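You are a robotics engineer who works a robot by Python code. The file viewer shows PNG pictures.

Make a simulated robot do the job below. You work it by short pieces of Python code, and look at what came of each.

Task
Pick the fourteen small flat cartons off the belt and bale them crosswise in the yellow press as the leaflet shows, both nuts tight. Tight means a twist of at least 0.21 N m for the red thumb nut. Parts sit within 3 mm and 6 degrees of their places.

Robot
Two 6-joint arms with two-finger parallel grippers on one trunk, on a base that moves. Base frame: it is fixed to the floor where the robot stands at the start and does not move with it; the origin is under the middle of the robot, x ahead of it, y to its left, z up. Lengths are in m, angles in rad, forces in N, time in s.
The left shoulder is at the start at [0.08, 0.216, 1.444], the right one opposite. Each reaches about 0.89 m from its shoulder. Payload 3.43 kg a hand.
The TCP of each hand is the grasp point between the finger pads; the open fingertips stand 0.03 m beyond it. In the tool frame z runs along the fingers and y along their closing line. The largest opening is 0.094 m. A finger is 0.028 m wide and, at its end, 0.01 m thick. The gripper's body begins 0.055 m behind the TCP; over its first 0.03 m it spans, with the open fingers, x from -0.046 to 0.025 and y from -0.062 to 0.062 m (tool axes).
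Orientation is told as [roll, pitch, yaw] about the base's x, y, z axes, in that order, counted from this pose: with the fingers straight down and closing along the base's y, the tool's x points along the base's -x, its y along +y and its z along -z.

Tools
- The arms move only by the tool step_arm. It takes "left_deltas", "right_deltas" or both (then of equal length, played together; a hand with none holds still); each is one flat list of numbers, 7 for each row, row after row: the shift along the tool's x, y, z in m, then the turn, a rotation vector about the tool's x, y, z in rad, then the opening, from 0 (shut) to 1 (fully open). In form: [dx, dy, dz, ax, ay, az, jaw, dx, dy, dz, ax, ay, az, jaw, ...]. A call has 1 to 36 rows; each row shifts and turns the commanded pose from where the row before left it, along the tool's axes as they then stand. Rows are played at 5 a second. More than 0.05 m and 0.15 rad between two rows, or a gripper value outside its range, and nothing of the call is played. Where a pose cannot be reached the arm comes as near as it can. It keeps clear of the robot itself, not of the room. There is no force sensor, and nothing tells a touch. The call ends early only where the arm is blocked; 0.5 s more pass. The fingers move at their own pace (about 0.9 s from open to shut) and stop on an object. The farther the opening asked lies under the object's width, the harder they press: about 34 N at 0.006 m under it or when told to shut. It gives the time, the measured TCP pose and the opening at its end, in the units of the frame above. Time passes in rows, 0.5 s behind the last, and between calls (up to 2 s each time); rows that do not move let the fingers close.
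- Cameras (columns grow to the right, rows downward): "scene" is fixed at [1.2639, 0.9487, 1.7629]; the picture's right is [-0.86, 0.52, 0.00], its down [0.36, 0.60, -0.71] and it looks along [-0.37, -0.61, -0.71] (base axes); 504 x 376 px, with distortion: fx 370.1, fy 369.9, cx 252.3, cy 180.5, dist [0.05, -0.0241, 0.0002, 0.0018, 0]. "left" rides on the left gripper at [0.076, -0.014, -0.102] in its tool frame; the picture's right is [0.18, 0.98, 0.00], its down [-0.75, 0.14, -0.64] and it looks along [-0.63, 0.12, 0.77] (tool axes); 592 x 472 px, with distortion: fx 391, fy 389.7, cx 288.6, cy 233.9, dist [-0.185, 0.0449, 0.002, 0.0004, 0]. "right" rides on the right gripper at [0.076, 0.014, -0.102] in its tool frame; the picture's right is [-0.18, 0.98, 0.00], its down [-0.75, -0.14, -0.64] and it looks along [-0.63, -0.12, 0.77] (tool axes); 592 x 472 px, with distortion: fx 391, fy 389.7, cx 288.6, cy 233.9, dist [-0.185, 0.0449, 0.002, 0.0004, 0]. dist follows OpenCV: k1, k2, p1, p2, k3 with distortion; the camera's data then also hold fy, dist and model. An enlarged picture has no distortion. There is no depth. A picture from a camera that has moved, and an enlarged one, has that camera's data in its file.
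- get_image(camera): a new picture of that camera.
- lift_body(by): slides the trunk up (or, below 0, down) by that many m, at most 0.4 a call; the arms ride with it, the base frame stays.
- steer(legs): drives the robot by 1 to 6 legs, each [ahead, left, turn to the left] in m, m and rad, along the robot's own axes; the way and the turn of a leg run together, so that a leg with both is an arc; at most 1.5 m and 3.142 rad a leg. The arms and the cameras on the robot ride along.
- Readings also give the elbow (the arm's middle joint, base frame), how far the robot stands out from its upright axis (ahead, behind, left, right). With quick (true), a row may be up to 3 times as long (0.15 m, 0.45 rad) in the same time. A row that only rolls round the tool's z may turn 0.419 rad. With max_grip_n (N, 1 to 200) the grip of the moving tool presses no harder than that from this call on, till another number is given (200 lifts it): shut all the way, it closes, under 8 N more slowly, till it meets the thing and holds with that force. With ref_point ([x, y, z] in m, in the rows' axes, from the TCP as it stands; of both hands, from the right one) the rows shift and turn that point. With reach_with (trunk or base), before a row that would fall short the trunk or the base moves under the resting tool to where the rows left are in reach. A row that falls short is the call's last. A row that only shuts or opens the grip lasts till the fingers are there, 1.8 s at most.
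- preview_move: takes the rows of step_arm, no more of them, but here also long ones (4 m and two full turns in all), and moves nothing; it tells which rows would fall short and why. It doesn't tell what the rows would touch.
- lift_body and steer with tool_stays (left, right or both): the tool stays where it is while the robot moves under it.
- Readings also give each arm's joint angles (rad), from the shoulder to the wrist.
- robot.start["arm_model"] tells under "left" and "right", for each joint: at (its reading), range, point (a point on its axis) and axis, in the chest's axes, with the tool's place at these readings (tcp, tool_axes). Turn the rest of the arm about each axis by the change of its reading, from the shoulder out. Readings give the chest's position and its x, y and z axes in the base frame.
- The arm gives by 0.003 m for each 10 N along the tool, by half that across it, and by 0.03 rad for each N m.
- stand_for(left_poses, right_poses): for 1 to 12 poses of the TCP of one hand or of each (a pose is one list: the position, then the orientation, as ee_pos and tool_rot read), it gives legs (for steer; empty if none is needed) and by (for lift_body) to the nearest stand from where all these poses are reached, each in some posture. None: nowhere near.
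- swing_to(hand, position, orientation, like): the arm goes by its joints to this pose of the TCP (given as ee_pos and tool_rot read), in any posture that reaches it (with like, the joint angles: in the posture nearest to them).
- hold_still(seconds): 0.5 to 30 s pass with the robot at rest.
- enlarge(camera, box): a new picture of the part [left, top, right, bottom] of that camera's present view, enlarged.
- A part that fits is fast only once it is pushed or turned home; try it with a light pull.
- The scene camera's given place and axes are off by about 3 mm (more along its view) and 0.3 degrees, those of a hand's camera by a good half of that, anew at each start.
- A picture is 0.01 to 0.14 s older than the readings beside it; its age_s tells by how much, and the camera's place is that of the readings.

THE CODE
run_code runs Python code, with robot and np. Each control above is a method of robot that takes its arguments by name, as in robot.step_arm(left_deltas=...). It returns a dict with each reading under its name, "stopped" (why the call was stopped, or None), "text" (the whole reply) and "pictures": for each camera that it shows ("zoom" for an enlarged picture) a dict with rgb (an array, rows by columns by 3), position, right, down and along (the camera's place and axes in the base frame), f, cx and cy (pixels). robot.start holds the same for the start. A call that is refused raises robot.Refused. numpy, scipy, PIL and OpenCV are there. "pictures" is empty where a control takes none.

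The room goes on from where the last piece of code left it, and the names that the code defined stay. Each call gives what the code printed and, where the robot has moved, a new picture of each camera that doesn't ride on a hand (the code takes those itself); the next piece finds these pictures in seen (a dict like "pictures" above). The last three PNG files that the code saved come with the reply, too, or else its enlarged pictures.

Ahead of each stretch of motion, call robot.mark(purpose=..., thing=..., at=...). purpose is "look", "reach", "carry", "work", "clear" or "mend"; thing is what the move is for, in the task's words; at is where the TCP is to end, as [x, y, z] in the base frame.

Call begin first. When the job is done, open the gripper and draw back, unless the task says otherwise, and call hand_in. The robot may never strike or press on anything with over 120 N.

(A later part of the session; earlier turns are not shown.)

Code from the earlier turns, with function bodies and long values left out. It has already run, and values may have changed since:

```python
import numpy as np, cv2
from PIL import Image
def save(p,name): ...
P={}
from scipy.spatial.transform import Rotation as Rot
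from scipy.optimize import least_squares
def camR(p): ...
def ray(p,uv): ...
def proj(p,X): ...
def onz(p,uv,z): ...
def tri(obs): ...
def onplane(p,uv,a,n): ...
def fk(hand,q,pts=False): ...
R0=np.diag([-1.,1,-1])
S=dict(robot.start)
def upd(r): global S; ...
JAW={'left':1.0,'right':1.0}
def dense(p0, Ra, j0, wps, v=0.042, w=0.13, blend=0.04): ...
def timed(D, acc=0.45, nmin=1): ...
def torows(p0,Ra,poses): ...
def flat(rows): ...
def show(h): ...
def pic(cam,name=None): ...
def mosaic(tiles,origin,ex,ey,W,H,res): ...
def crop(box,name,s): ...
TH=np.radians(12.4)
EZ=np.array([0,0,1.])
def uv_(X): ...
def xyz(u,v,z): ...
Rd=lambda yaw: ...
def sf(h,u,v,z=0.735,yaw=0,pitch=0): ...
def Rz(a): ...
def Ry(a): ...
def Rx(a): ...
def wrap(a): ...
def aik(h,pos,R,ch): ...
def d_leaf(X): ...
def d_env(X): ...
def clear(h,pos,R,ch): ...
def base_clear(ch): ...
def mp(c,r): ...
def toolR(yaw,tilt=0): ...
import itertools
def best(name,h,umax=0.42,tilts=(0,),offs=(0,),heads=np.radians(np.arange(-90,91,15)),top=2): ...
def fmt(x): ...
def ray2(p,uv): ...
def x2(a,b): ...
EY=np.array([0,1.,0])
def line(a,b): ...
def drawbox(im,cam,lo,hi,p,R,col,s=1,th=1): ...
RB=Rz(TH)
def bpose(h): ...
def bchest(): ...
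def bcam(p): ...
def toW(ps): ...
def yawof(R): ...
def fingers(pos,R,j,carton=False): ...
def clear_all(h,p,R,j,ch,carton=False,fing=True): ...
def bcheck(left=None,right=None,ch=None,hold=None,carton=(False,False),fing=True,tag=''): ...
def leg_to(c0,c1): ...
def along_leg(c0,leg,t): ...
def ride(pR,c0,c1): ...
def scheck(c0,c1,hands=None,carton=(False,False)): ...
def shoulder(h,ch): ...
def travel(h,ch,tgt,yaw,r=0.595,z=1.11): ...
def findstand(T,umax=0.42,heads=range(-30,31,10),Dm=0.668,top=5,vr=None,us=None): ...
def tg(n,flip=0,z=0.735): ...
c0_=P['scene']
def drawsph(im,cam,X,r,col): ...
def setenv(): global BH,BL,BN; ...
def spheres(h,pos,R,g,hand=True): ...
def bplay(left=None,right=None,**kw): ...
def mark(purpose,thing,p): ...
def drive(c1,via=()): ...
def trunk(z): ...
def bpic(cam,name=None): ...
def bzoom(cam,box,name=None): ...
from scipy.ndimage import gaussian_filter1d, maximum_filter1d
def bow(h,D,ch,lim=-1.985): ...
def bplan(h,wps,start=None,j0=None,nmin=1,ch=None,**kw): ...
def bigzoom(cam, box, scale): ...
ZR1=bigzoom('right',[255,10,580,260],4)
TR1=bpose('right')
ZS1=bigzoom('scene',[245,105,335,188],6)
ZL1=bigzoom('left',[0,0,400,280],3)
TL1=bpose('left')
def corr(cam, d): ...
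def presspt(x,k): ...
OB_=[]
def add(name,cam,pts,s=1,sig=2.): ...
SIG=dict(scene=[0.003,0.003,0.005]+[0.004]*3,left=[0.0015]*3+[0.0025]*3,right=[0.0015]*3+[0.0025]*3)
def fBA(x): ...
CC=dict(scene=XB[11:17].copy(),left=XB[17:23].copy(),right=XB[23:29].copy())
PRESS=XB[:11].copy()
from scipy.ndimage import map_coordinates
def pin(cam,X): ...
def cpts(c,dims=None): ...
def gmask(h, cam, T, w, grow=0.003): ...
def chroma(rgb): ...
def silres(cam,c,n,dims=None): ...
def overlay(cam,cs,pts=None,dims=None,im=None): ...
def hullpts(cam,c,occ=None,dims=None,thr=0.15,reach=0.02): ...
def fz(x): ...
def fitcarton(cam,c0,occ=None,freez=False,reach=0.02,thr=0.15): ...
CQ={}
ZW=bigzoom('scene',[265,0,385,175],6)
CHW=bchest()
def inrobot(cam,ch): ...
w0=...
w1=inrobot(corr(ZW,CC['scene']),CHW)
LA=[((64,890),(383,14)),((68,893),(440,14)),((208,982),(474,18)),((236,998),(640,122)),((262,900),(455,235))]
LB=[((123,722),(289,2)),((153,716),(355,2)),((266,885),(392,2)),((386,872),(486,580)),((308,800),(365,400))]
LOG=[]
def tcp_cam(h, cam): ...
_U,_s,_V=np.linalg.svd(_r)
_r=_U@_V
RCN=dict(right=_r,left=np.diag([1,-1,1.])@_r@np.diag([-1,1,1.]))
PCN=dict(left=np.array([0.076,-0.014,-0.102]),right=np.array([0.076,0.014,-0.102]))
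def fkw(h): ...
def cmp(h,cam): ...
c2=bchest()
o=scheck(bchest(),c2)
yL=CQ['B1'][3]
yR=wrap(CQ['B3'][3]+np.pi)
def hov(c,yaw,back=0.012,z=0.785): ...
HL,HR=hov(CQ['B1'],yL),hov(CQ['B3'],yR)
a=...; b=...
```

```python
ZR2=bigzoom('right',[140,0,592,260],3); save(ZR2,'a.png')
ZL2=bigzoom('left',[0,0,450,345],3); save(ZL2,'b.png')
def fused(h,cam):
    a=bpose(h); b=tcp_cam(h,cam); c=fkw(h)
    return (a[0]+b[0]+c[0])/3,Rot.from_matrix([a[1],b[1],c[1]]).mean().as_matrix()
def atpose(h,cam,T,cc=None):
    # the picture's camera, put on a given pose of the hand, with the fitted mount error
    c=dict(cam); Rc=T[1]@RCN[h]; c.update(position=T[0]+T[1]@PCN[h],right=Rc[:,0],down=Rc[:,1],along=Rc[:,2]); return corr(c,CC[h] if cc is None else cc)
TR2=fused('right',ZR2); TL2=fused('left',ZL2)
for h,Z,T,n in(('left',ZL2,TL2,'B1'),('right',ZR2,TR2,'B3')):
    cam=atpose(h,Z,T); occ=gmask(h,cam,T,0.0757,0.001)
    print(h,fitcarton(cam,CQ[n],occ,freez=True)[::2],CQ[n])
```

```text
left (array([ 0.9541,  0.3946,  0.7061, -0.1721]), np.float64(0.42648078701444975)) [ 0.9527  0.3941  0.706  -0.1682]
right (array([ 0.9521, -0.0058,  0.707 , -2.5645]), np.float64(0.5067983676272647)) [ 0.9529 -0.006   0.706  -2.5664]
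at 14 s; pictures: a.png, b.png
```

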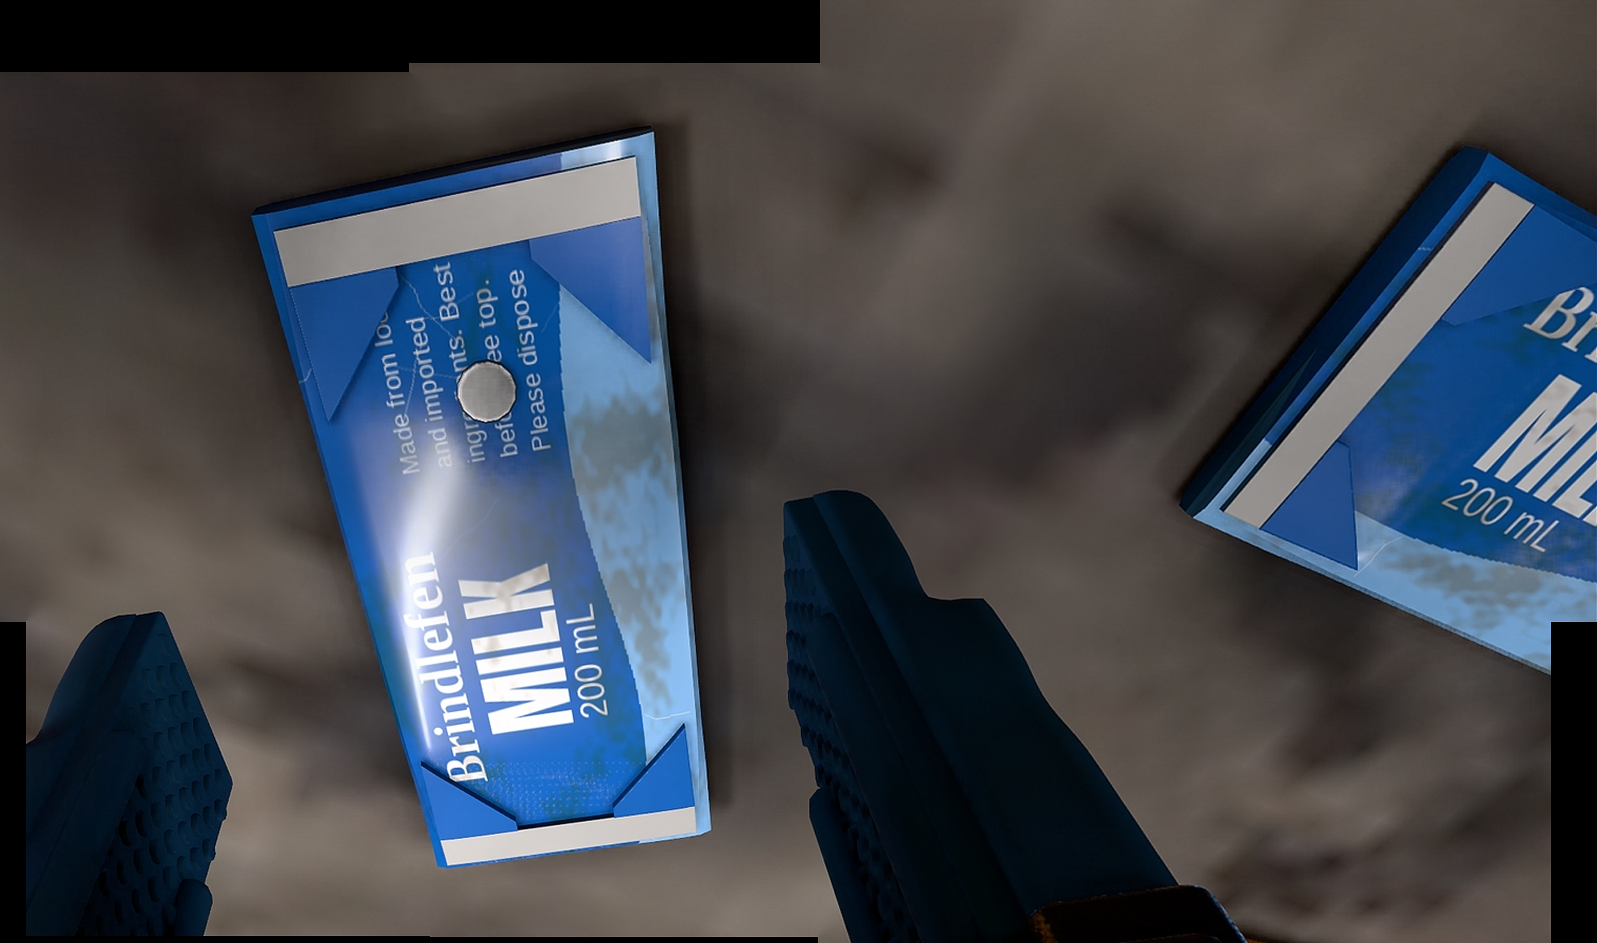

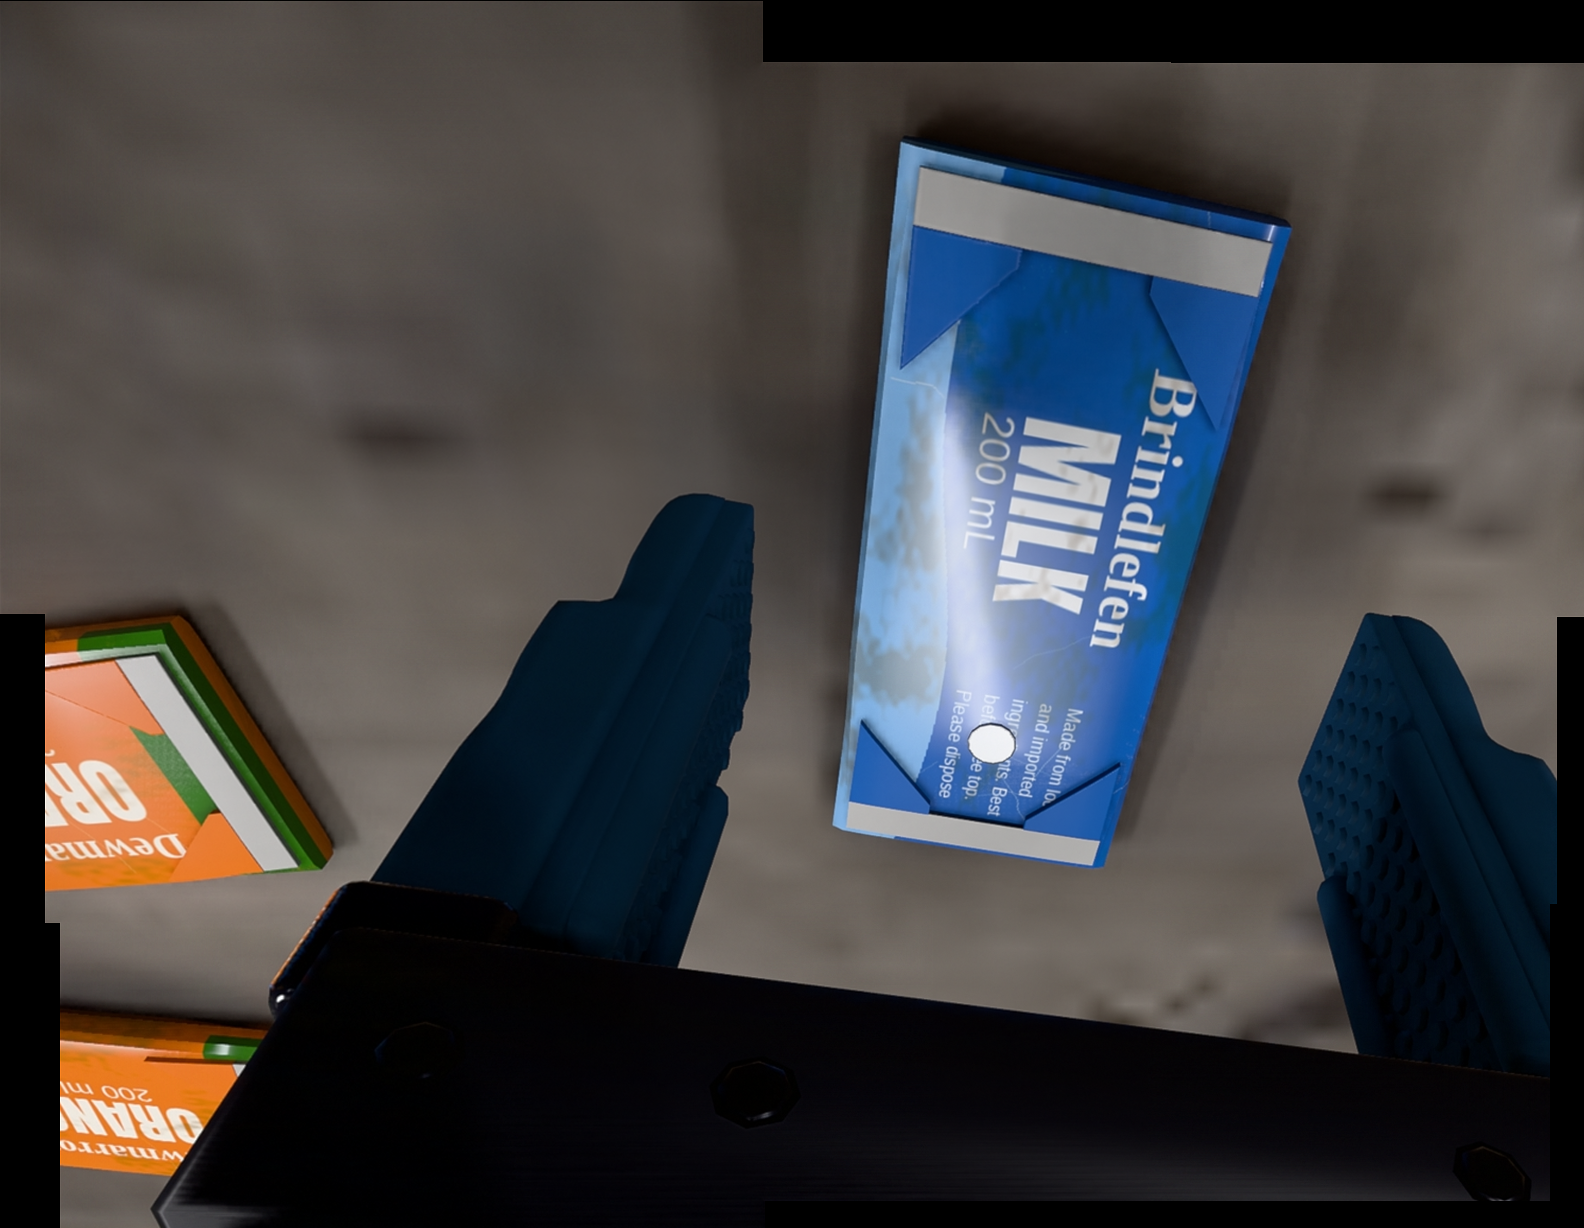

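```python
I3=(np.zeros(3),np.eye(3))
tl_=atpose('left',ZL2,I3); tr_=atpose('right',ZR2,I3)
print('left pads',onplane(tl_,(753,505),-EY*0.0379,EY),onplane(tl_,(1368,612),EY*0.0379,EY),onplane(tl_,(1297,781),EY*0.0379,EY),onplane(tl_,(716,783),-EY*0.0379,EY))
print('right pads',onplane(tr_,(784,502),EY*0.0378,EY),onplane(tr_,(162,611),-EY*0.0378,EY),onplane(tr_,(233,783),-EY*0.0378,EY))
cL2=atpose('left',ZL2,TL2); cR2=atpose('right',ZR2,TR2); cL1=corr(ZL1,CC['left'])
a=np.array([(921,167),(1272,243),(1258,297),(914,226),(849,802),(1096,840),(1093,865),(847,829)],float)
b=(np.array([(1044,134),(1253,138),(1248,166),(1040,164),(996,528),(1183,529),(1179,551),(993,549)],float)+0.5)/[1400/(ZL1['rgb'].shape[1]-700),1100/(ZL1['rgb'].shape[0]-450)]-0.5+[700,450]
for x,y in zip(a,b): print(tri([(cL2,x),(cL1,y)]))
def loc(X,c): return (X-c[:3])@Rz(c[3])
cB1=np.array([0.9541,0.3946,0.7061,-0.1721]); cB3=np.array([0.9521,-0.0058,0.707,-2.5645])
for z in(0.706,0.708):
    print(z,loc(onz(cL2,a,z),cB1)[:,:2].round(4).tolist())
    print(z,loc(onz(cR2,[(274,231),(636,156),(641,215),(289,287),(440,841),(694,806),(696,835),(447,864)],z),cB3)[:,:2].round(4).tolist())
# side of B2 as the right camera sees it: stripe's corner, upper edge, lower edge
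cB2=CQ['B2']; p_=onz(cR2,(1492,181),0.7075); print('B2 stripe',loc(p_,cB2))
for uv in[(1488,152),(1467,147),(1196,516),(1181,502)]: print(uv,loc(onplane(cR2,uv,cB2[:3]+Rz(cB2[3])@[loc(p_,cB2)[0]-0.003,0,0],Rz(cB2[3])[:,0]),cB2))
```

```text
left pads [ 0.0125 -0.0379  0.0308] [0.0139 0.0379 0.0278] [-0.0131  0.0379  0.0286] [-0.0147 -0.0379  0.0113]
right pads [0.0122 0.0378 0.0361] [ 0.0172 -0.0378  0.0251] [-0.0089 -0.0378  0.0253]
(array([0.8936, 0.3801, 0.7029]), [array([-1.6,  1.2]), array([ 0.4, -0.4])])
(array([0.9017, 0.429 , 0.7048]), [array([-3.6, -0.2]), array([ 1.1, -0.1])])
(array([0.9091, 0.4281, 0.7039]), [array([-4.1, -0.1]), array([ 1.3, -0.1])])
(array([0.901 , 0.3788, 0.7029]), [array([-1.7,  1.4]), array([ 0.5, -0.5])])
(array([1.0027, 0.3607, 0.7037]), [array([-0.4, -1.3]), array([0.2, 0.5])])
(array([1.0057, 0.409 , 0.711 ]), [array([-0.7, -0.6]), array([0.3, 0.2])])
(array([1.0165, 0.4089, 0.7055]), [array([-1.8, -1.3]), array([0.8, 0.4])])
(array([1.0099, 0.3595, 0.7031]), [array([-0.7, -1.9]), array([0.4, 0.7])])
0.706 [[-0.0579, -0.0242], [-0.0578, 0.0252], [-0.0507, 0.0254], [-0.0505, -0.0243], [0.0522, -0.0248], [0.0524, 0.0243], [0.0589, 0.0251], [0.059, -0.0247]]
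0.706 [[0.0579, 0.0249], [0.0577, -0.0252], [0.0506, -0.0252], [0.0506, 0.025], [-0.0527, 0.0256], [-0.0533, -0.0245], [-0.0606, -0.0243], [-0.0588, 0.0255]]
0.708 [[-0.0582, -0.0241], [-0.0582, 0.0248], [-0.0511, 0.025], [-0.051, -0.0242], [0.0506, -0.0247], [0.0508, 0.0239], [0.0573, 0.0247], [0.0573, -0.0246]]
0.708 [[0.0582, 0.0245], [0.0581, -0.0251], [0.051, -0.025], [0.051, 0.0246], [-0.0512, 0.0252], [-0.0517, -0.0244], [-0.0589, -0.0242], [-0.0572, 0.0251]]
B2 stripe [-0.0584  0.0256  0.0015]
(1488, 152) [-0.0614  0.028   0.0009]
(1467, 147) [-0.0614  0.0279 -0.0033]
(1196, 516) [-0.0614 -0.0262  0.0014]
(1181, 502) [-0.0614 -0.0261 -0.004 ]
at 14 s; pictures: none, as the robot has not moved
```

```python
SHOTS={}; OBS=[]; OBJ={}
def shot(name,h,cam,T):
    SHOTS[name]=(h,{k:v for k,v in cam.items() if k!='rgb'},T)
def obs(name,obj,pts,sig=2.,s=1):
    for k,uv in pts: OBS.append((name,obj,k,(np.array(uv,float)+0.5)/s-0.5,sig/s))
shot('S1','scene',ZS1,None); shot('R1','right',ZR1,(( TR1[0]+tcp_cam('right',ZR1)[0])/2,Rot.from_matrix([TR1[1],tcp_cam('right',ZR1)[1]]).mean().as_matrix()))
shot('L1','left',ZL1,((TL1[0]+tcp_cam('left',ZL1)[0])/2,Rot.from_matrix([TL1[1],tcp_cam('left',ZL1)[1]]).mean().as_matrix())); shot('L2','left',ZL2,TL2); shot('R2','right',ZR2,TR2)
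for n,cam,k,uv,sg in OB_: OBS.append(({'scene':'S1','left':'L1','right':'R1'}[n],'press',k,uv,sg))
ks=[(-1,0,-1),(-1,0,1),(-1,1,1),(-1,1,-1),(1,1,-1),(1,1,1),(1,0,1),(1,0,-1)]
obs('L2','B1',zip(ks,a),2.5); obs('L1','B1',[(k,x) for i,(k,x) in enumerate(zip(ks,b)) if i not in(5,6)],1.5)
obs('R2','B3',zip([(-k[0],k[1],-k[2]) for k in ks[:6]],[(274,231),(636,156),(641,215),(289,287),(440,841),(694,806)]),2.5)
obs('L2','pad',[((1,-0.0379),(753,505)),((1,0.0379),(1368,612)),((-1,0.0379),(1297,781))],3)
obs('R2','pad',[((1,0.0378),(784,502)),((1,-0.0378),(162,611)),((-1,-0.0378),(233,783))],3)
OBJ.update(B1=cB1,B3=cB3)
GL=np.array([0.058,0.051,0.025,0.0135,0.0285,0.7065])
def runBA():
    global PRESS,GL
    sn=[n for n in SHOTS if SHOTS[n][0]!='scene']; on=list(OBJ)
    def unpack(x):
        C_=dict(scene=x[11:17],left=x[17:23],right=x[23:29]); g=x[29:35]; i=35
        ds={n:x[i+6*j:i+6*j+6] for j,n in enumerate(sn)}; i+=6*len(sn)
        return C_,g,ds,{n:x[i+3*j:i+3*j+3] for j,n in enumerate(on)}
    def pc(cam,X):
        Xc=(X-cam['position'])@np.array([cam['right'],cam['down'],cam['along']]).T; return Xc[:2]/Xc[2]*cam['f']+[cam['cx'],cam['cy']]
    def f(x):
        C_,g,ds,ob=unpack(x); cams={}; Ts={}; r=[]
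        for n,(h,cam,T) in SHOTS.items():
            if h=='scene': cams[n]=corr(cam,C_[h])
            else: Ts[n]=(T[0]+ds[n][:3],Rot.from_rotvec(ds[n][3:]).as_matrix()@T[1]); cams[n]=atpose(h,cam,Ts[n],C_[h]); r+=list(ds[n]/([0.0007]*3+[0.0016]*3))
        for n,o_,k,uv,sg in OBS:
            if o_=='press': X=presspt(x,k)
            elif o_=='pad': X=Ts[n][0]+Ts[n][1]@[k[0]*g[3],k[1],g[4]]
            else: X=np.r_[ob[o_][:2],g[5]]+Rz(ob[o_][2])@[k[0]*g[k[1]],k[2]*g[2],0]
            r+=list((pc(cams[n],X)-uv)/sg)
        for n in C_: r+=list(C_[n]/SIG[n])
        r+=[(g[4]-0.029)/0.0008]
        return np.array(r)
    x0=np.r_[PRESS,CC['scene'],CC['left'],CC['right'],GL,np.zeros(6*len(sn)),np.concatenate([OBJ[n][[0,1,3]] for n in on])]
    s=least_squares(f,x0,x_scale=0.001,loss='soft_l1',f_scale=1.5); sd=np.sqrt(np.diag(np.linalg.inv(s.jac.T@s.jac)))
    C_,g,ds,ob=unpack(s.x); PRESS=s.x[:11].copy(); GL=g.copy(); CC.update({k:v.copy() for k,v in C_.items()})
    for n in on: OBJ[n]=np.r_[ob[n][:2],g[5],ob[n][2]]
    print('press',PRESS,'\n sd',sd[:11],'\nGL',GL,sd[29:35],'rms',np.sqrt(np.mean(s.fun**2)).round(2))
    for h in('left','right'): print(h,'cam shift in tool',RCN[h]@CC[h][:3],'turn',RCN[h]@CC[h][3:])
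    return ds
ds=runBA(); print(OBJ,ds)
```

```text
press [ 0.6766  0.037   0.9114 -0.0036  0.0695  0.1114  0.0662  0.0748  0.024   0.0918  0.1238] 
 sd [0.0007 0.0007 0.0013 0.0022 0.0003 0.0004 0.0002 0.0004 0.0002 0.0003 0.0005] 
GL [0.0584 0.0513 0.0248 0.0134 0.0289 0.707 ] [0.0005 0.0005 0.0002 0.0002 0.0007 0.0019] rms 0.55
left cam shift in tool [-0.0002 -0.001  -0.0009] turn [-0.0009 -0.0001 -0.0001]
right cam shift in tool [-0.0019  0.0014  0.0008] turn [ 0.0002 -0.0006 -0.0002]
{'B1': array([ 0.9542,  0.3944,  0.707 , -0.1755]), 'B3': array([ 0.9535, -0.0034,  0.707 , -2.5702])} {'R1': array([ 0.    , -0.0002,  0.0002, -0.0003, -0.0002, -0.    ]), 'L1': array([ 0.0002,  0.0003,  0.0001,  0.0006, -0.0001, -0.    ]), 'L2': array([-0.0002, -0.0002,  0.0002, -0.    , -0.    ,  0.0001]), 'R2': array([ 0.    , -0.    , -0.0004, -0.    ,  0.    , -0.    ])}
at 14 s; pictures: none, as the robot has not moved
```

```python
_cur={}
def cur(h):
    key=(h,S['time_s'])
    if key not in _cur: _cur[key]=fused(h,bpic(h))
    return _cur[key]
def bplan(h,wps,start=None,j0=None,nmin=1,ch=None,**kw):
    p0,Ra=start if start is not None else cur(h)
    return timed(bow(h,dense(p0,Ra,JAW[h] if j0 is None else j0,wps,**kw),bchest() if ch is None else ch),nmin=nmin)
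def bplay(left=None,right=None,**kw):
    R_={}
    for h,ps in(('left',left),('right',right)):
        if ps is not None: R_[h]=torows(*cur(h),ps)
    N=max(len(x) for x in R_.values())
    for h in R_: R_[h]+= [[0]*6+[R_[h][-1][6]]]*(N-len(R_[h]))
    for a in range(0,N,36):
        r=upd(robot.step_arm(**{h+'_deltas':flat(R_[h][a:a+36]) for h in R_},**kw))
        for h in R_: JAW[h]=R_[h][min(a+36,N)-1][6]
        if r['stopped']: print(r['text']); break
    for h,ps in(('left',left),('right',right)):
        if ps is not None:
            p,R=cur(h); print(h,'t',S['time_s'],'p',p.round(4),'yaw %.1f'%np.degrees(yawof(R)),'w',S[h+'_gripper_width'],'err mm',((p-ps[-1][0])*1000).round(1),'rot',Rot.from_matrix(R@ps[-1][1].T).as_rotvec().round(3))
    return r
def withjaw(ps,j,n=1,wait=0): return ps+[ps[-1]]*wait+[(ps[-1][0],ps[-1][1],j)]*n
def pad_(a,b):
    N=max(len(a),len(b)); return a+[a[-1]]*(N-len(a)),b+[b[-1]]*(N-len(b))
cB1,cB3=OBJ['B1'],OBJ['B3']
a=bplan('left',[dict(p=[*cB1[:2],0.7305],R=toolR(cB1[3]),j=0.76,v=0.02)]); b=bplan('right',[dict(p=[*cB3[:2],0.7295],R=toolR(wrap(cB3[3]+np.pi)),j=0.76,v=0.02)])
a,b=pad_(a,b)
if bcheck(a,b):
    mark('reach','blue cartons',[*cB3[:2],0.7295])
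    bplay(withjaw(a,0,wait=1),withjaw(b,0,wait=1),max_grip_n=16)
    PL3=bpic('left','l.png'); PR3=bpic('right','r.png')
```

```text
left rows 4 clear 0.030 tray/17 D 0.660 q1 0.41..0.43 q2max 0.59 q6min -1.54 q7 -0.60..-0.59 
 right rows 4 clear 0.027 rod1/12 D 0.671 q1 -0.47..-0.46 q2max 0.67 q6min -1.52 q7 -0.11..-0.10 
 arm to arm 0.278 OK
left t 17.2 p [0.9545 0.3923 0.7311] yaw -9.9 w 0.0539 err mm [ 0.2 -2.1  0.6] rot [ 0.002 -0.     0.002]
right t 17.2 p [ 0.9542 -0.002   0.7306] yaw 32.5 w 0.0543 err mm [0.7 1.4 1.1] rot [-0.002 -0.003 -0.004]
at 17 s; pictures: scene, l.png, r.png
```

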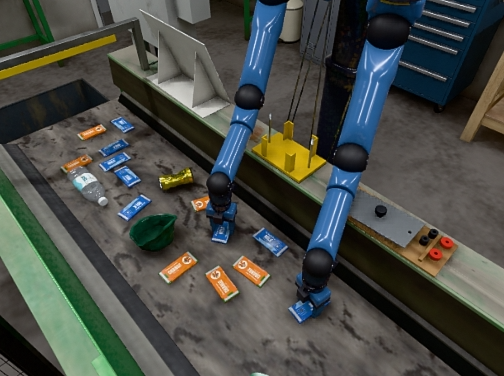

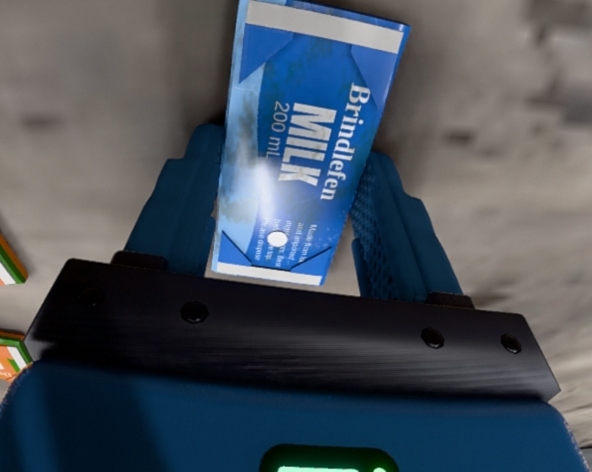

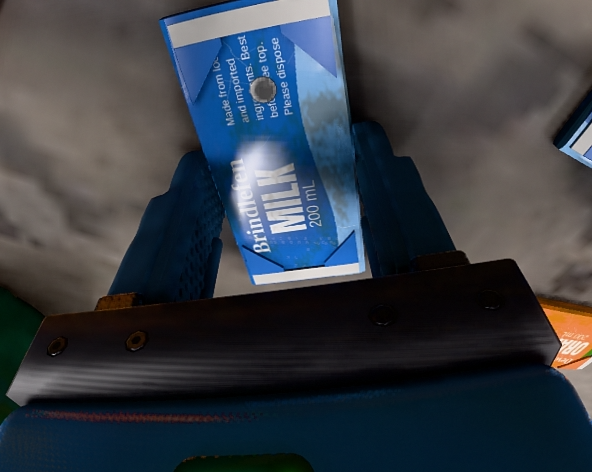

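```python
CPL=np.array([0.15,0.037,0,1.5])
def rel(ch,x,y,z,yaw): return np.r_[np.array(ch[:2])+Rz(ch[2])[:2,:2]@[x,y],z],toolR(yaw+ch[2])
c0=bchest(); cu=c0.copy(); cu[3]=1.5
GR=ride((np.array([0.71,0.045,1.105]),toolR(np.pi/2)),CPL,c0); GLf=ride((np.array([0.77,0.33,1.105]),toolR(-np.pi/2)),CPL,c0)
def liftpath(h,G,up=0.05,rv=None,**kw):
    p,R=cur(h); w2=dict(p=G[0],R=G[1])
    if rv is not None: w2['rv']=rv
    return bplan(h,[dict(p=p+[0,0,up],v=0.03,b=0.03),w2],**kw)
a=liftpath('left',GLf); b=liftpath('right',GR)
ok=bcheck(a,b,carton=(True,True)); o=scheck(c0,cu,dict(left=GLf,right=GR),carton=(True,True)); o=scheck(cu,CPL,o,carton=(True,True))
if ok:
    mark('carry','blue cartons',[0.646,0.037,0.946])
    bplay(a,b); trunk(1.5)
    PL4=bpic('left','l.png'); PR4=bpic('right','r.png')
```

```text
left rows 14 clear 0.029 rod2/12 D 0.652 q1 0.14..0.41 q2max 0.61 q6min -1.96 q7 -1.71..-0.58 
 right rows 12 clear 0.026 rod1/12 D 0.665 q1 -0.47..-0.44 q2max 0.64 q6min -1.99 q7 -1.14..-0.09 
 arm to arm 0.166 OK
ride left clear 0.029 rod2/12 ends [1.006 0.257 1.105] yaw -90
ride right clear 0.042 rod1/15 ends [ 0.947 -0.028  1.105] yaw 90
ride leg [0. 0. 0.] base clear 0.254
ride left clear 0.127 knob/41 ends [0.77  0.33  1.105] yaw -90
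ride right clear 0.039 rod2/38 ends [0.71  0.045 1.105] yaw 90
ride leg [-0.237  0.075 -0.003] base clear 0.254
left t 20.5 p [1.0064 0.2575 0.9304] yaw -90.0 w 0.0539 err mm [0.4 0.  1.2] rot [-0.     0.005 -0.003]
right t 20.5 p [ 0.9476 -0.0272  0.9271] yaw 90.3 w 0.0542 err mm [ 0.7  0.5 -2.1] rot [-0.005  0.005  0.002]
trunk [ 0.3864 -0.0374  0.0029  1.5001] dt 2.7
at 23 s; pictures: scene, l.png, r.png
```

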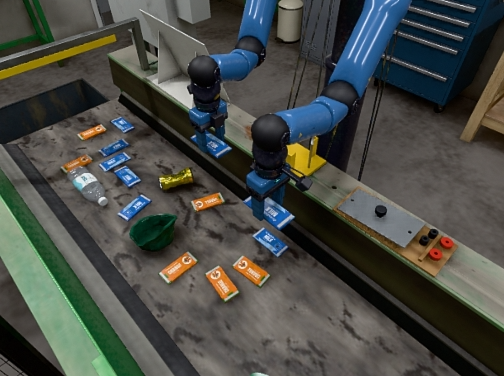

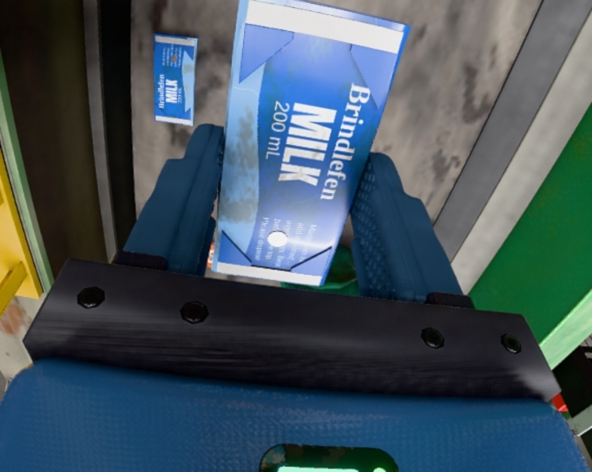

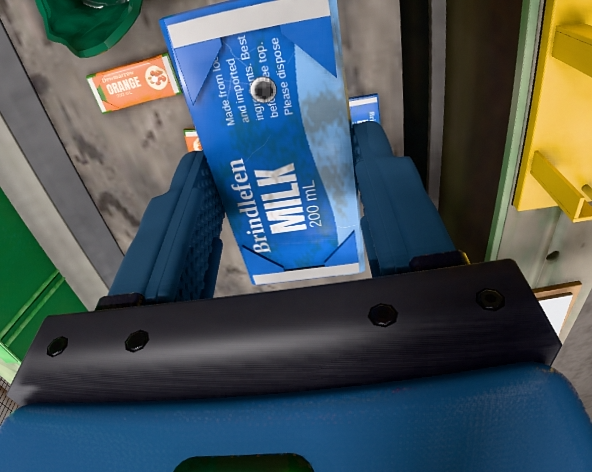

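```python
def edgefit(cam,model,x0,feat,occ=None,ranges=(12,6,3),prior=None,minG=3.,vis=None,scale=1.0):
    # model(x) -> points (N,3), tangents (N,3), inward (N,3) or None ; feat: H x W x C
    x=np.array(x0,float); H_,W_=feat.shape[:2]
    for rg_ in ranges:
        X,Tn,In=model(x); nn=pin(cam,X); zc=((X-cam['position'])@camR(cam))[:,2]; uv=proj(cam,X); t=proj(cam,X+1e-4*Tn)-uv; t/=np.linalg.norm(t,axis=1,keepdims=True)+1e-12; n=np.c_[-t[:,1],t[:,0]]
        if In is not None: n*=np.sign(((proj(cam,X+1e-4*In)-uv)*n).sum(1))[:,None]
        ok=(uv[:,0]>3)&(uv[:,1]>3)&(uv[:,0]<W_-4)&(uv[:,1]<H_-4)&(np.linalg.norm(nn,axis=1)<1.3)&(zc>0)
        if occ is not None: ok[ok]&=occ[uv[ok,1].astype(int),uv[ok,0].astype(int)]==0
        if vis is not None: ok&=vis(x,X)
        ss=np.arange(-rg_-1,rg_+1.01,0.25)*scale; prof=0
        for dt in(-1,0,1):
            Q=uv[:,None]+ss[None,:,None]*n[:,None]+dt*scale*t[:,None]
            prof=prof+np.stack([map_coordinates(feat[...,c],[Q[...,1],Q[...,0]],order=1,mode='nearest') for c in range(feat.shape[2])],-1)/3
        g=gaussian_filter1d(prof,3,axis=1,order=1)*4; g=g[...,0] if In is not None else np.linalg.norm(g,axis=2)
        sc=g*np.exp(-0.5*(ss/(rg_*scale*0.9))**2); sc[:,:4]=-1; sc[:,-4:]=-1
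        pk=(g>=np.roll(g,1,1))&(g>=np.roll(g,-1,1)); sc[~pk]=-1; i=sc.argmax(1); r_=np.arange(len(i)); i=np.clip(i,1,len(ss)-2)
        a_,b_,c_=g[r_,i-1],g[r_,i],g[r_,i+1]; off=ss[i]+0.25*scale*0.5*(a_-c_)/np.minimum(a_-2*b_+c_,-1e-9); ok&=(b_>minG)&(sc[r_,i]>0)
        tgt=(uv+off[:,None]*n)[ok]; no=n[ok]
        def f(y):
            r=((proj(cam,model(y)[0][ok])-tgt)*no).sum(1)/scale
            return r if prior is None else np.r_[r,prior(y)]
        s=least_squares(f,x,loss='cauchy',f_scale=max(0.5,rg_/6),x_scale=0.001); x=s.x
    res=s.fun[:ok.sum()]
    return x,dict(n=int(ok.sum()),med=float(np.median(abs(res))),inl=float((abs(res)<1).mean()),tgt=tgt,res=res,ok=ok,no=no)
def stripe_local(g=None):
    g=GL if g is None else g; Ps=[];Ts=[];Is=[]
    for s in(-1,1):
        for xx,sg in((g[0],-s),(g[1],s)):
            for y in np.linspace(-0.022,0.022,16): Ps.append([s*xx,y,0]);Ts.append([0,1,0]);Is.append([sg,0,0])
        for sy in(-1,1):
            for xx in np.linspace(g[1]+0.0015,g[0]-0.0015,6): Ps.append([s*xx,sy*g[2],0]);Ts.append([1,0,0]);Is.append([0,-sy,0])
    return np.array(Ps,float),np.array(Ts,float),np.array(Is,float)
def white(cam): return cam['rgb'].astype(np.float32).min(2)[...,None]
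def fitstripes(cam,p0,Rr0,occ=None,sig=(0.01,0.01,0.005,0.02,0.05,0.2),ranges=(10,5,2.5),scale=1.0):
    Ps,Ts,Is=stripe_local()
    def model(x):
        R=Rr0@Rot.from_rotvec(x[3:]).as_matrix(); return p0+Rr0@x[:3]+Ps@R.T,Ts@R.T,Is@R.T
    x,info=edgefit(cam,model,np.zeros(6),white(cam),occ,ranges,prior=lambda y:y/np.array(sig),scale=scale)
    return p0+Rr0@x[:3],Rr0@Rot.from_rotvec(x[3:]).as_matrix(),info
def drawinfo(im,info,s=1):
    for (u,v),r in zip(info['tgt'],info['res']): cv2.circle(im,(int((u+0.5)*s),int((v+0.5)*s)),1,(0,255,0) if abs(r)<1 else (255,0,0),-1)
def big(cam,s=2): return cv2.resize(cam['rgb'],None,fx=s,fy=s,interpolation=cv2.INTER_CUBIC)
def inhand(h,raw,x0=0.0,z0=0.0235,im=None,s=2):
    # the held carton's top centre and axes in the tool frame (axes like the tool's, z up)
    cam=atpose(h,raw,I3); occ=gmask(h,cam,I3,0.055,0.0)
    p,R,info=fitstripes(cam,np.array([x0,0,z0]),R0.copy(),occ,sig=(0.01,0.002,0.005,0.02,0.05,0.02))
    if im is not None: drawinfo(im,info,s)
    print(h,'in hand',(p*1000).round(1),'turn deg',np.degrees(Rot.from_matrix(R0.T@R).as_rotvec()).round(2),'n',info['n'],'med %.2f inl %.2f'%(info['med'],info['inl']))
    return p,R
ims=[]
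for h,raw in(('left',PL3),('left',PL4),('right',PR3),('right',PR4)):
    im=big(raw); inhand(h,raw,im=im); ims.append(im[:620,280:880])
Image.fromarray(np.hstack(ims[1::2])).save('a.png')
```

```text
left in hand [ 1.1 -1.1 21.8] turn deg [1.16 1.9  0.53] n 64 med 0.22 inl 0.92
left in hand [-0.   0.5 25.7] turn deg [ 0.23 -1.16 -0.17] n 64 med 0.15 inl 1.00
right in hand [ 1.4 -0.7 23.7] turn deg [ 1.36 -0.28  0.29] n 58 med 0.17 inl 0.95
right in hand [ 1.4 -0.7 23.8] turn deg [ 1.4  -0.33  0.27] n 58 med 0.20 inl 0.95
at 23 s; pictures: a.png
```

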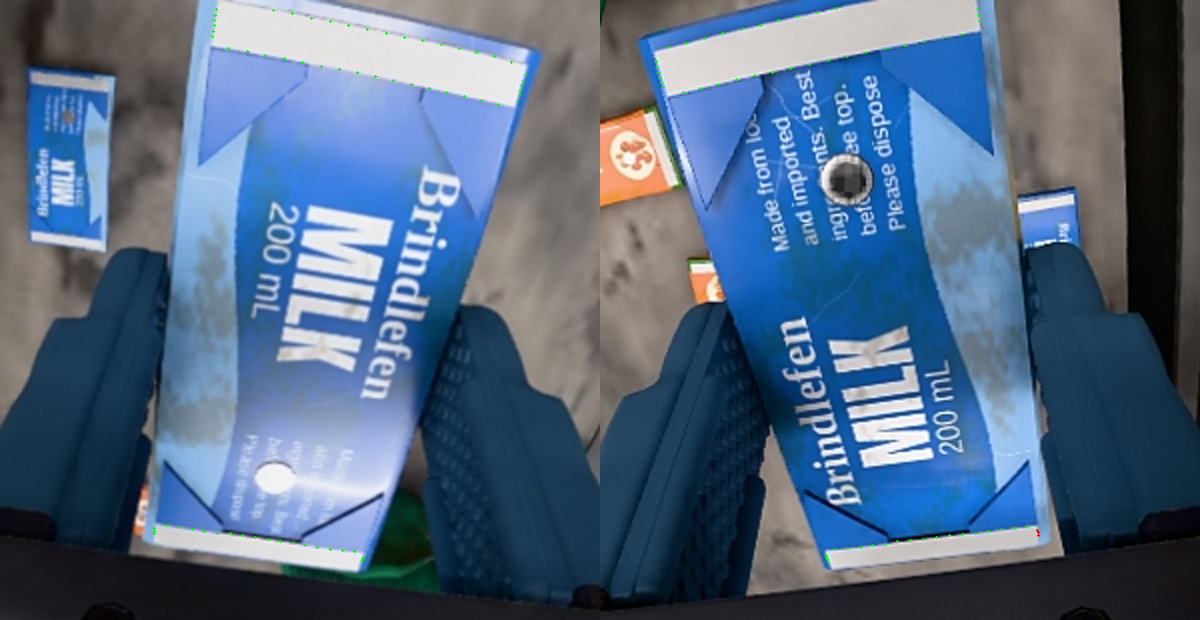

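```python
def railmask(h,cam,T=I3):
    m=np.zeros(cam['rgb'].shape[:2],np.uint8); pts=np.array([(55,262),(65,256),(190,272),(300,283),(420,299),(522,314),(565,400),(592,472),(0,472),(15,345)],float)
    if h=='right': pts=np.array([(537,262),(519,256),(405,272),(290,286),(170,301),(45,313),(3,400),(0,472),(592,472),(567,345)],float)
    base=P[h]; d=ray(base,pts)@camR(base); uv=d[:,:2]/d[:,2:]
    if 'dist' in cam: uv=pts
    else: uv=uv*cam['f']+[cam['cx'],cam['cy']]
    cv2.fillPoly(m,[uv.astype(np.int32)],1); m[cam['rgb'].sum(2)==0]=1
    return cv2.dilate(m,np.ones((3,3),np.uint8))
def inhand(h,raw,x0=0.0,z0=0.0235,im=None,s=1,tilt=0.,free=0.01):
    cam=atpose(h,raw,I3); occ=railmask(h,cam); sc=cam['f']/391
    Rr=R0@Ry(tilt)
    p,R,info=fitstripes(cam,np.array([x0,0,z0]),Rr,occ,sig=(0.01,0.001,0.003,0.004,free,0.006),scale=max(1,sc/2),ranges=(14,7,3))
    if im is not None: drawinfo(im,info,s); im[occ>0]//=2
    print(h,'in hand',(p*1000).round(1),'turn deg',np.degrees(Rot.from_matrix(R0.T@R).as_rotvec()).round(2),'n',info['n'],'med %.2f inl %.2f'%(info['med'],info['inl']))
    return p,R
ims=[];HELD={}
for h,box in(('left',[195,0,425,300]),('right',[150,0,385,300])):
    Z=bigzoom(h,box,3); im=Z['rgb'].copy(); HELD[h]=inhand(h,Z,im=im); ims.append(im[:950])
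Image.fromarray(np.hstack(ims)).save('a.png')
```

```text
left in hand [-0.   0.7 25.6] turn deg [-0.   -1.13 -0.06] n 78 med 0.21 inl 0.81
right in hand [ 1.2 -0.7 24.2] turn deg [ 1.81 -0.26  0.24] n 86 med 0.43 inl 0.74
at 23 s; pictures: a.png
```

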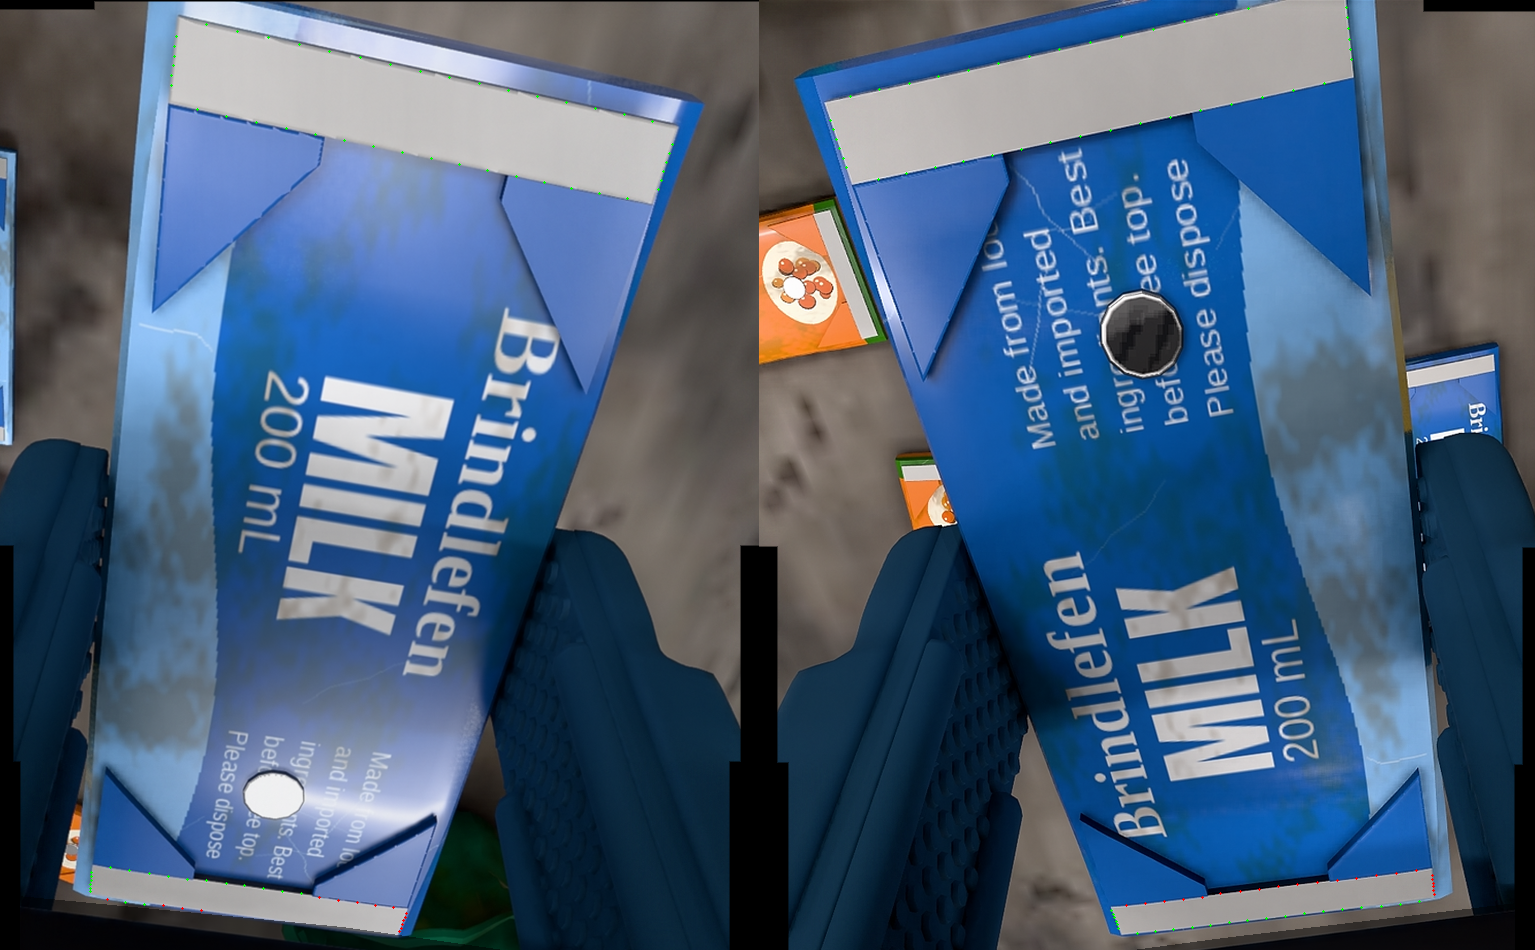

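```python
r=robot.get_image(camera='right'); print(r.keys()); print(r['text'])
mark('carry','blue carton',[0.646,0.037,0.946])
drive(CPL)
def slot(layer,side):
    # top centre of the carton's place (layer 1..7), and the direction of its dot
    yaw=PRESS[3]; off=np.array([side*0.0305,0,0]) if layer%2 else np.array([0,side*0.0305,0])
    return np.r_[PRESS[:2],PRESS[2]+0.011*layer]+Rz(yaw)@off, yaw+(-np.pi/2 if layer%2 else 0)
def tcp_for(h,top,yaw):
    # hand pose that puts the held carton's top centre at top, level, with the tool at this yaw
    p,Rc=HELD[h]; R=toolR(yaw); return top-R@p,R
top,yw=slot(1,-1); T=tcp_for('right',np.r_[top[:2],PRESS[2]+0.075+0.011+0.012],yw+np.pi)
b=bplan('right',[dict(p=T[0],R=T[1],v=0.03)],nmin=5)
if bcheck(None,b,carton=(True,True)):
    r=bplay(None,b); print(r['text'])
    r=robot.get_image(camera='right'); print(r['text'])
    PR5=bpic('right','r.png'); cmp('right',PR5)
```

```text
dict_keys(['stopped', 'text', 'taken', 'pictures'])
taken
drove to [ 0.1464  0.0389 -0.0013  1.4998] aim [0.15  0.037 0.    1.5  ] dt 2.4 stands out [0.667, 0.395, 0.399, 0.366]
 left rows 1 clear 0.126 knob/41 D 0.579 q1 0.14..0.14 q2max 0.61 q6min -1.96 q7 -1.72..-1.72 
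 right rows 5 clear 0.007 press/37 D 0.563 q1 -0.48..-0.44 q2max 0.55 q6min -1.98 q7 -1.13..-1.09 
 arm to arm 0.168 OK
right t 27.1 p [0.6495 0.0378 1.0323] yaw 90.0 w 0.0542 err mm [ 4.  -0.6 -1.3] rot [-0.001  0.005  0.004]
time_s: 27.1
left_ee_pos: [0.6829, 0.4884, 1.1046]
left_tool_rot: [-0.004, 0.001, -1.358]
left_gripper_width: 0.0539
left_joint angles: [0.143, 0.614, 0.0, 1.342, 0.0, -1.958, -1.717]
left_elbow: [0.3946, 0.3801, 1.2274]
right_ee_pos: [0.6264, 0.1764, 1.0323]
right_tool_rot: [0.006, 0.002, 1.787]
right_gripper_width: 0.0542
right_joint angles: [-0.475, 0.349, 0.0, 1.543, 0.002, -1.897, -1.098]
right_elbow: [0.3866, -0.0226, 1.1712]
right joints allow a turn about the tool's z of: [4.014, -1.92]
trunk travel left (down, up): [-0.831, 0.009]
robot x, y, heading: [0.1423, 0.0682, 0.21]
stands out: [0.669, 0.394, 0.398, 0.366]
chest position: [0.1395, 0.0699, 1.4998]
chest axes: [[0.977, 0.2132, 0.0], [-0.2132, 0.977, -0.0002], [-0.0001, 0.0002, 1.0]]
taken
right reading-cam mm [ 0.5 -0.4  0.2] [-0.0018  0.001  -0.0002] fk-cam [ 0.3 -0.8  0.3] [-0.0006 -0.0001  0.0013]
at 27 s; pictures: scene, r.png
```

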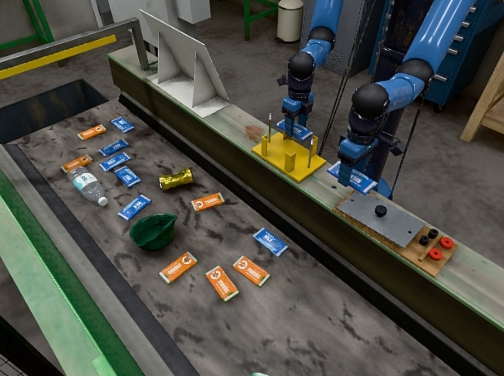

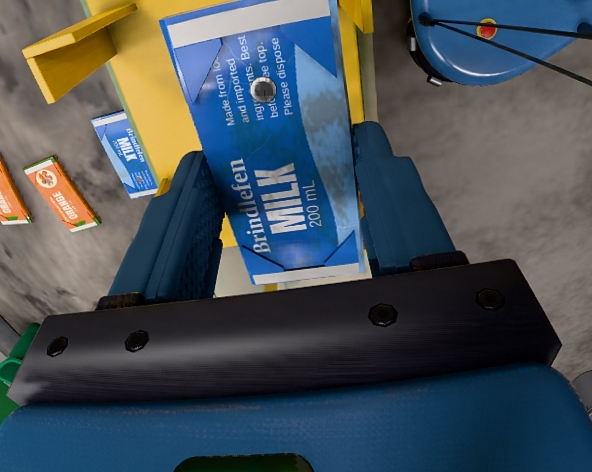

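```python
r=upd(robot.hold_still(seconds=0.5)); p,R=cur('right'); print(S['time_s'],p,(p-T[0])*1000,Rot.from_matrix(R@T[1].T).as_rotvec(),bchest())
def press_boxes():
    u,v,z,yaw,A_,B_,Po,Hp,Lg,Rr,Hr=PRESS; Bx=[([-A_,-B_,-0.012],[A_,B_,0])]
    for sa in(-1,1):
        for sb in(-1,1):
            for la,lb in((Lg,0.004),(0.004,Lg)):
                xa=sorted([sa*Po,sa*(Po-la)]); xb=sorted([sb*Po,sb*(Po-lb)]); Bx.append(([xa[0],xb[0],0],[xa[1],xb[1],Hp]))
    for sb in(-1,1): Bx.append(([-0.0035,sb*Rr-0.0035,0],[0.0035,sb*Rr+0.0035,Hr]))
    return [(np.array(a),np.array(b)) for a,b in Bx]
def hidden(o,X,boxes,eps=0.0012):
    d=X-o; L=np.linalg.norm(d,axis=1); d=d/L[:,None]; hid=np.zeros(len(X),bool)
    for lo,hi in boxes:
        t1=(lo+0.0002-o)/(d+1e-12); t2=(hi-0.0002-o)/(d+1e-12); tn=np.minimum(t1,t2).max(1); tf=np.maximum(t1,t2).min(1); hid|=(tn<tf)&(tn>0)&(tn<L-eps)
    return hid
def press_edges(zmin=0.0):
    u,v,z,yaw,A_,B_,Po,Hp,Lg,Rr,Hr=PRESS; Pi=Po-0.004; seg=[]
    for sa in(-1,1):
        seg.append(((sa*A_,-B_,0),(sa*A_,B_,0),14)); seg.append(((-A_,sa*B_,0),(A_,sa*B_,0),10))
        for sb in(-1,1):
            o=[(Po,Po),(Po-Lg,Po),(Po-Lg,Pi),(Pi,Pi),(Pi,Po-Lg),(Po,Po-Lg)]; o=[(sa*a,sb*b) for a,b in o]
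            for i in range(6):
                seg.append(((*o[i],Hp),(*o[(i+1)%6],Hp),2 if i in(1,4) else 7)); seg.append(((*o[i],zmin),(*o[i],Hp),8))
    Ps=[];Ts=[]
    for a,b,n in seg:
        a,b=np.array(a),np.array(b)
        for t in (np.arange(n)+1)/(n+1): Ps.append(a+t*(b-a)); Ts.append((b-a)/np.linalg.norm(b-a))
    return np.array(Ps),np.array(Ts)
def heldmask(h,cam,T,grow=0.002):
    p,Rc=HELD[h]; m=np.zeros(cam['rgb'].shape[:2],np.uint8)
    g=np.linspace(0,1,7); lo=np.array([-0.06-grow,-0.028-grow,-0.011]); hi=np.array([0.06+grow,0.028+grow,0.0005]); X=T[0]+(p+(lo+np.array(list(itertools.product(g,g,(0,1))))*(hi-lo))@Rc.T)@T[1].T
    cv2.fillConvexPoly(m,cv2.convexHull(proj(cam,X).astype(np.int32)),1); return m
def fitpress(h,raw,T,held=True,stack=0.0,im=None,s=1,sig=(0.003,0.003,0.0012,0.004),ranges=(9,5,2.5)):
    cam=atpose(h,raw,T); occ=gmask(h,cam,T,S[h+'_gripper_width'],0.001)|railmask(h,cam)
    if held: occ|=heldmask(h,cam,T)
    Ps,Ts=press_edges(); Bx=press_boxes()
    if stack>0: Bx.append((np.array([-0.061,-0.061,0]),np.array([0.061,0.061,stack])))
    Rp=Rz(PRESS[3]); v_=~hidden(Rp.T@(cam['position']-PRESS[:3]),Ps,Bx); Ps,Ts=Ps[v_],Ts[v_]
    def model(x): R=Rz(PRESS[3]+x[3]); return PRESS[:3]+x[:3]+Ps@R.T,Ts@R.T,None
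    x,info=edgefit(cam,model,np.zeros(4),cam['rgb'].astype(np.float32),occ,ranges,prior=lambda y:y/np.array(sig)*3,scale=max(1,cam['f']/391/2),minG=2.5)
    if im is not None: drawinfo(im,info,s)
    print(h,'press seen off by mm',(x[:3]*1000).round(1),'deg %.2f'%np.degrees(x[3]),'n',info['n'],'med %.2f inl %.2f'%(info['med'],info['inl'])); return x
Z=bigzoom('right',[0,0,592,300],2); im=Z['rgb'].copy(); dP=fitpress('right',Z,cur('right'),im=im); HELD['right']=inhand('right',Z,im=im); Image.fromarray(im).save('a.png')
ZB=bigzoom('right',[395,0,592,110],4); Image.fromarray((255*(ZB['rgb']/255.)**0.7).astype(np.uint8)).save('b.png'); CHB=bchest(); TB=cur('right')
```

```text
27.6 [0.6499 0.0376 1.0325] [ 4.4988 -0.7474 -1.0112] [-0.0005  0.0049  0.0039] [ 0.1514  0.0381 -0.0016  1.4998]
right press seen off by mm [-1.   0.3  0.3] deg -0.00 n 53 med 0.44 inl 0.70
right in hand [ 1.3 -0.7 24.1] turn deg [ 2.22 -0.28  0.25] n 88 med 0.35 inl 0.74
at 28 s; pictures: scene, a.png, b.png
```

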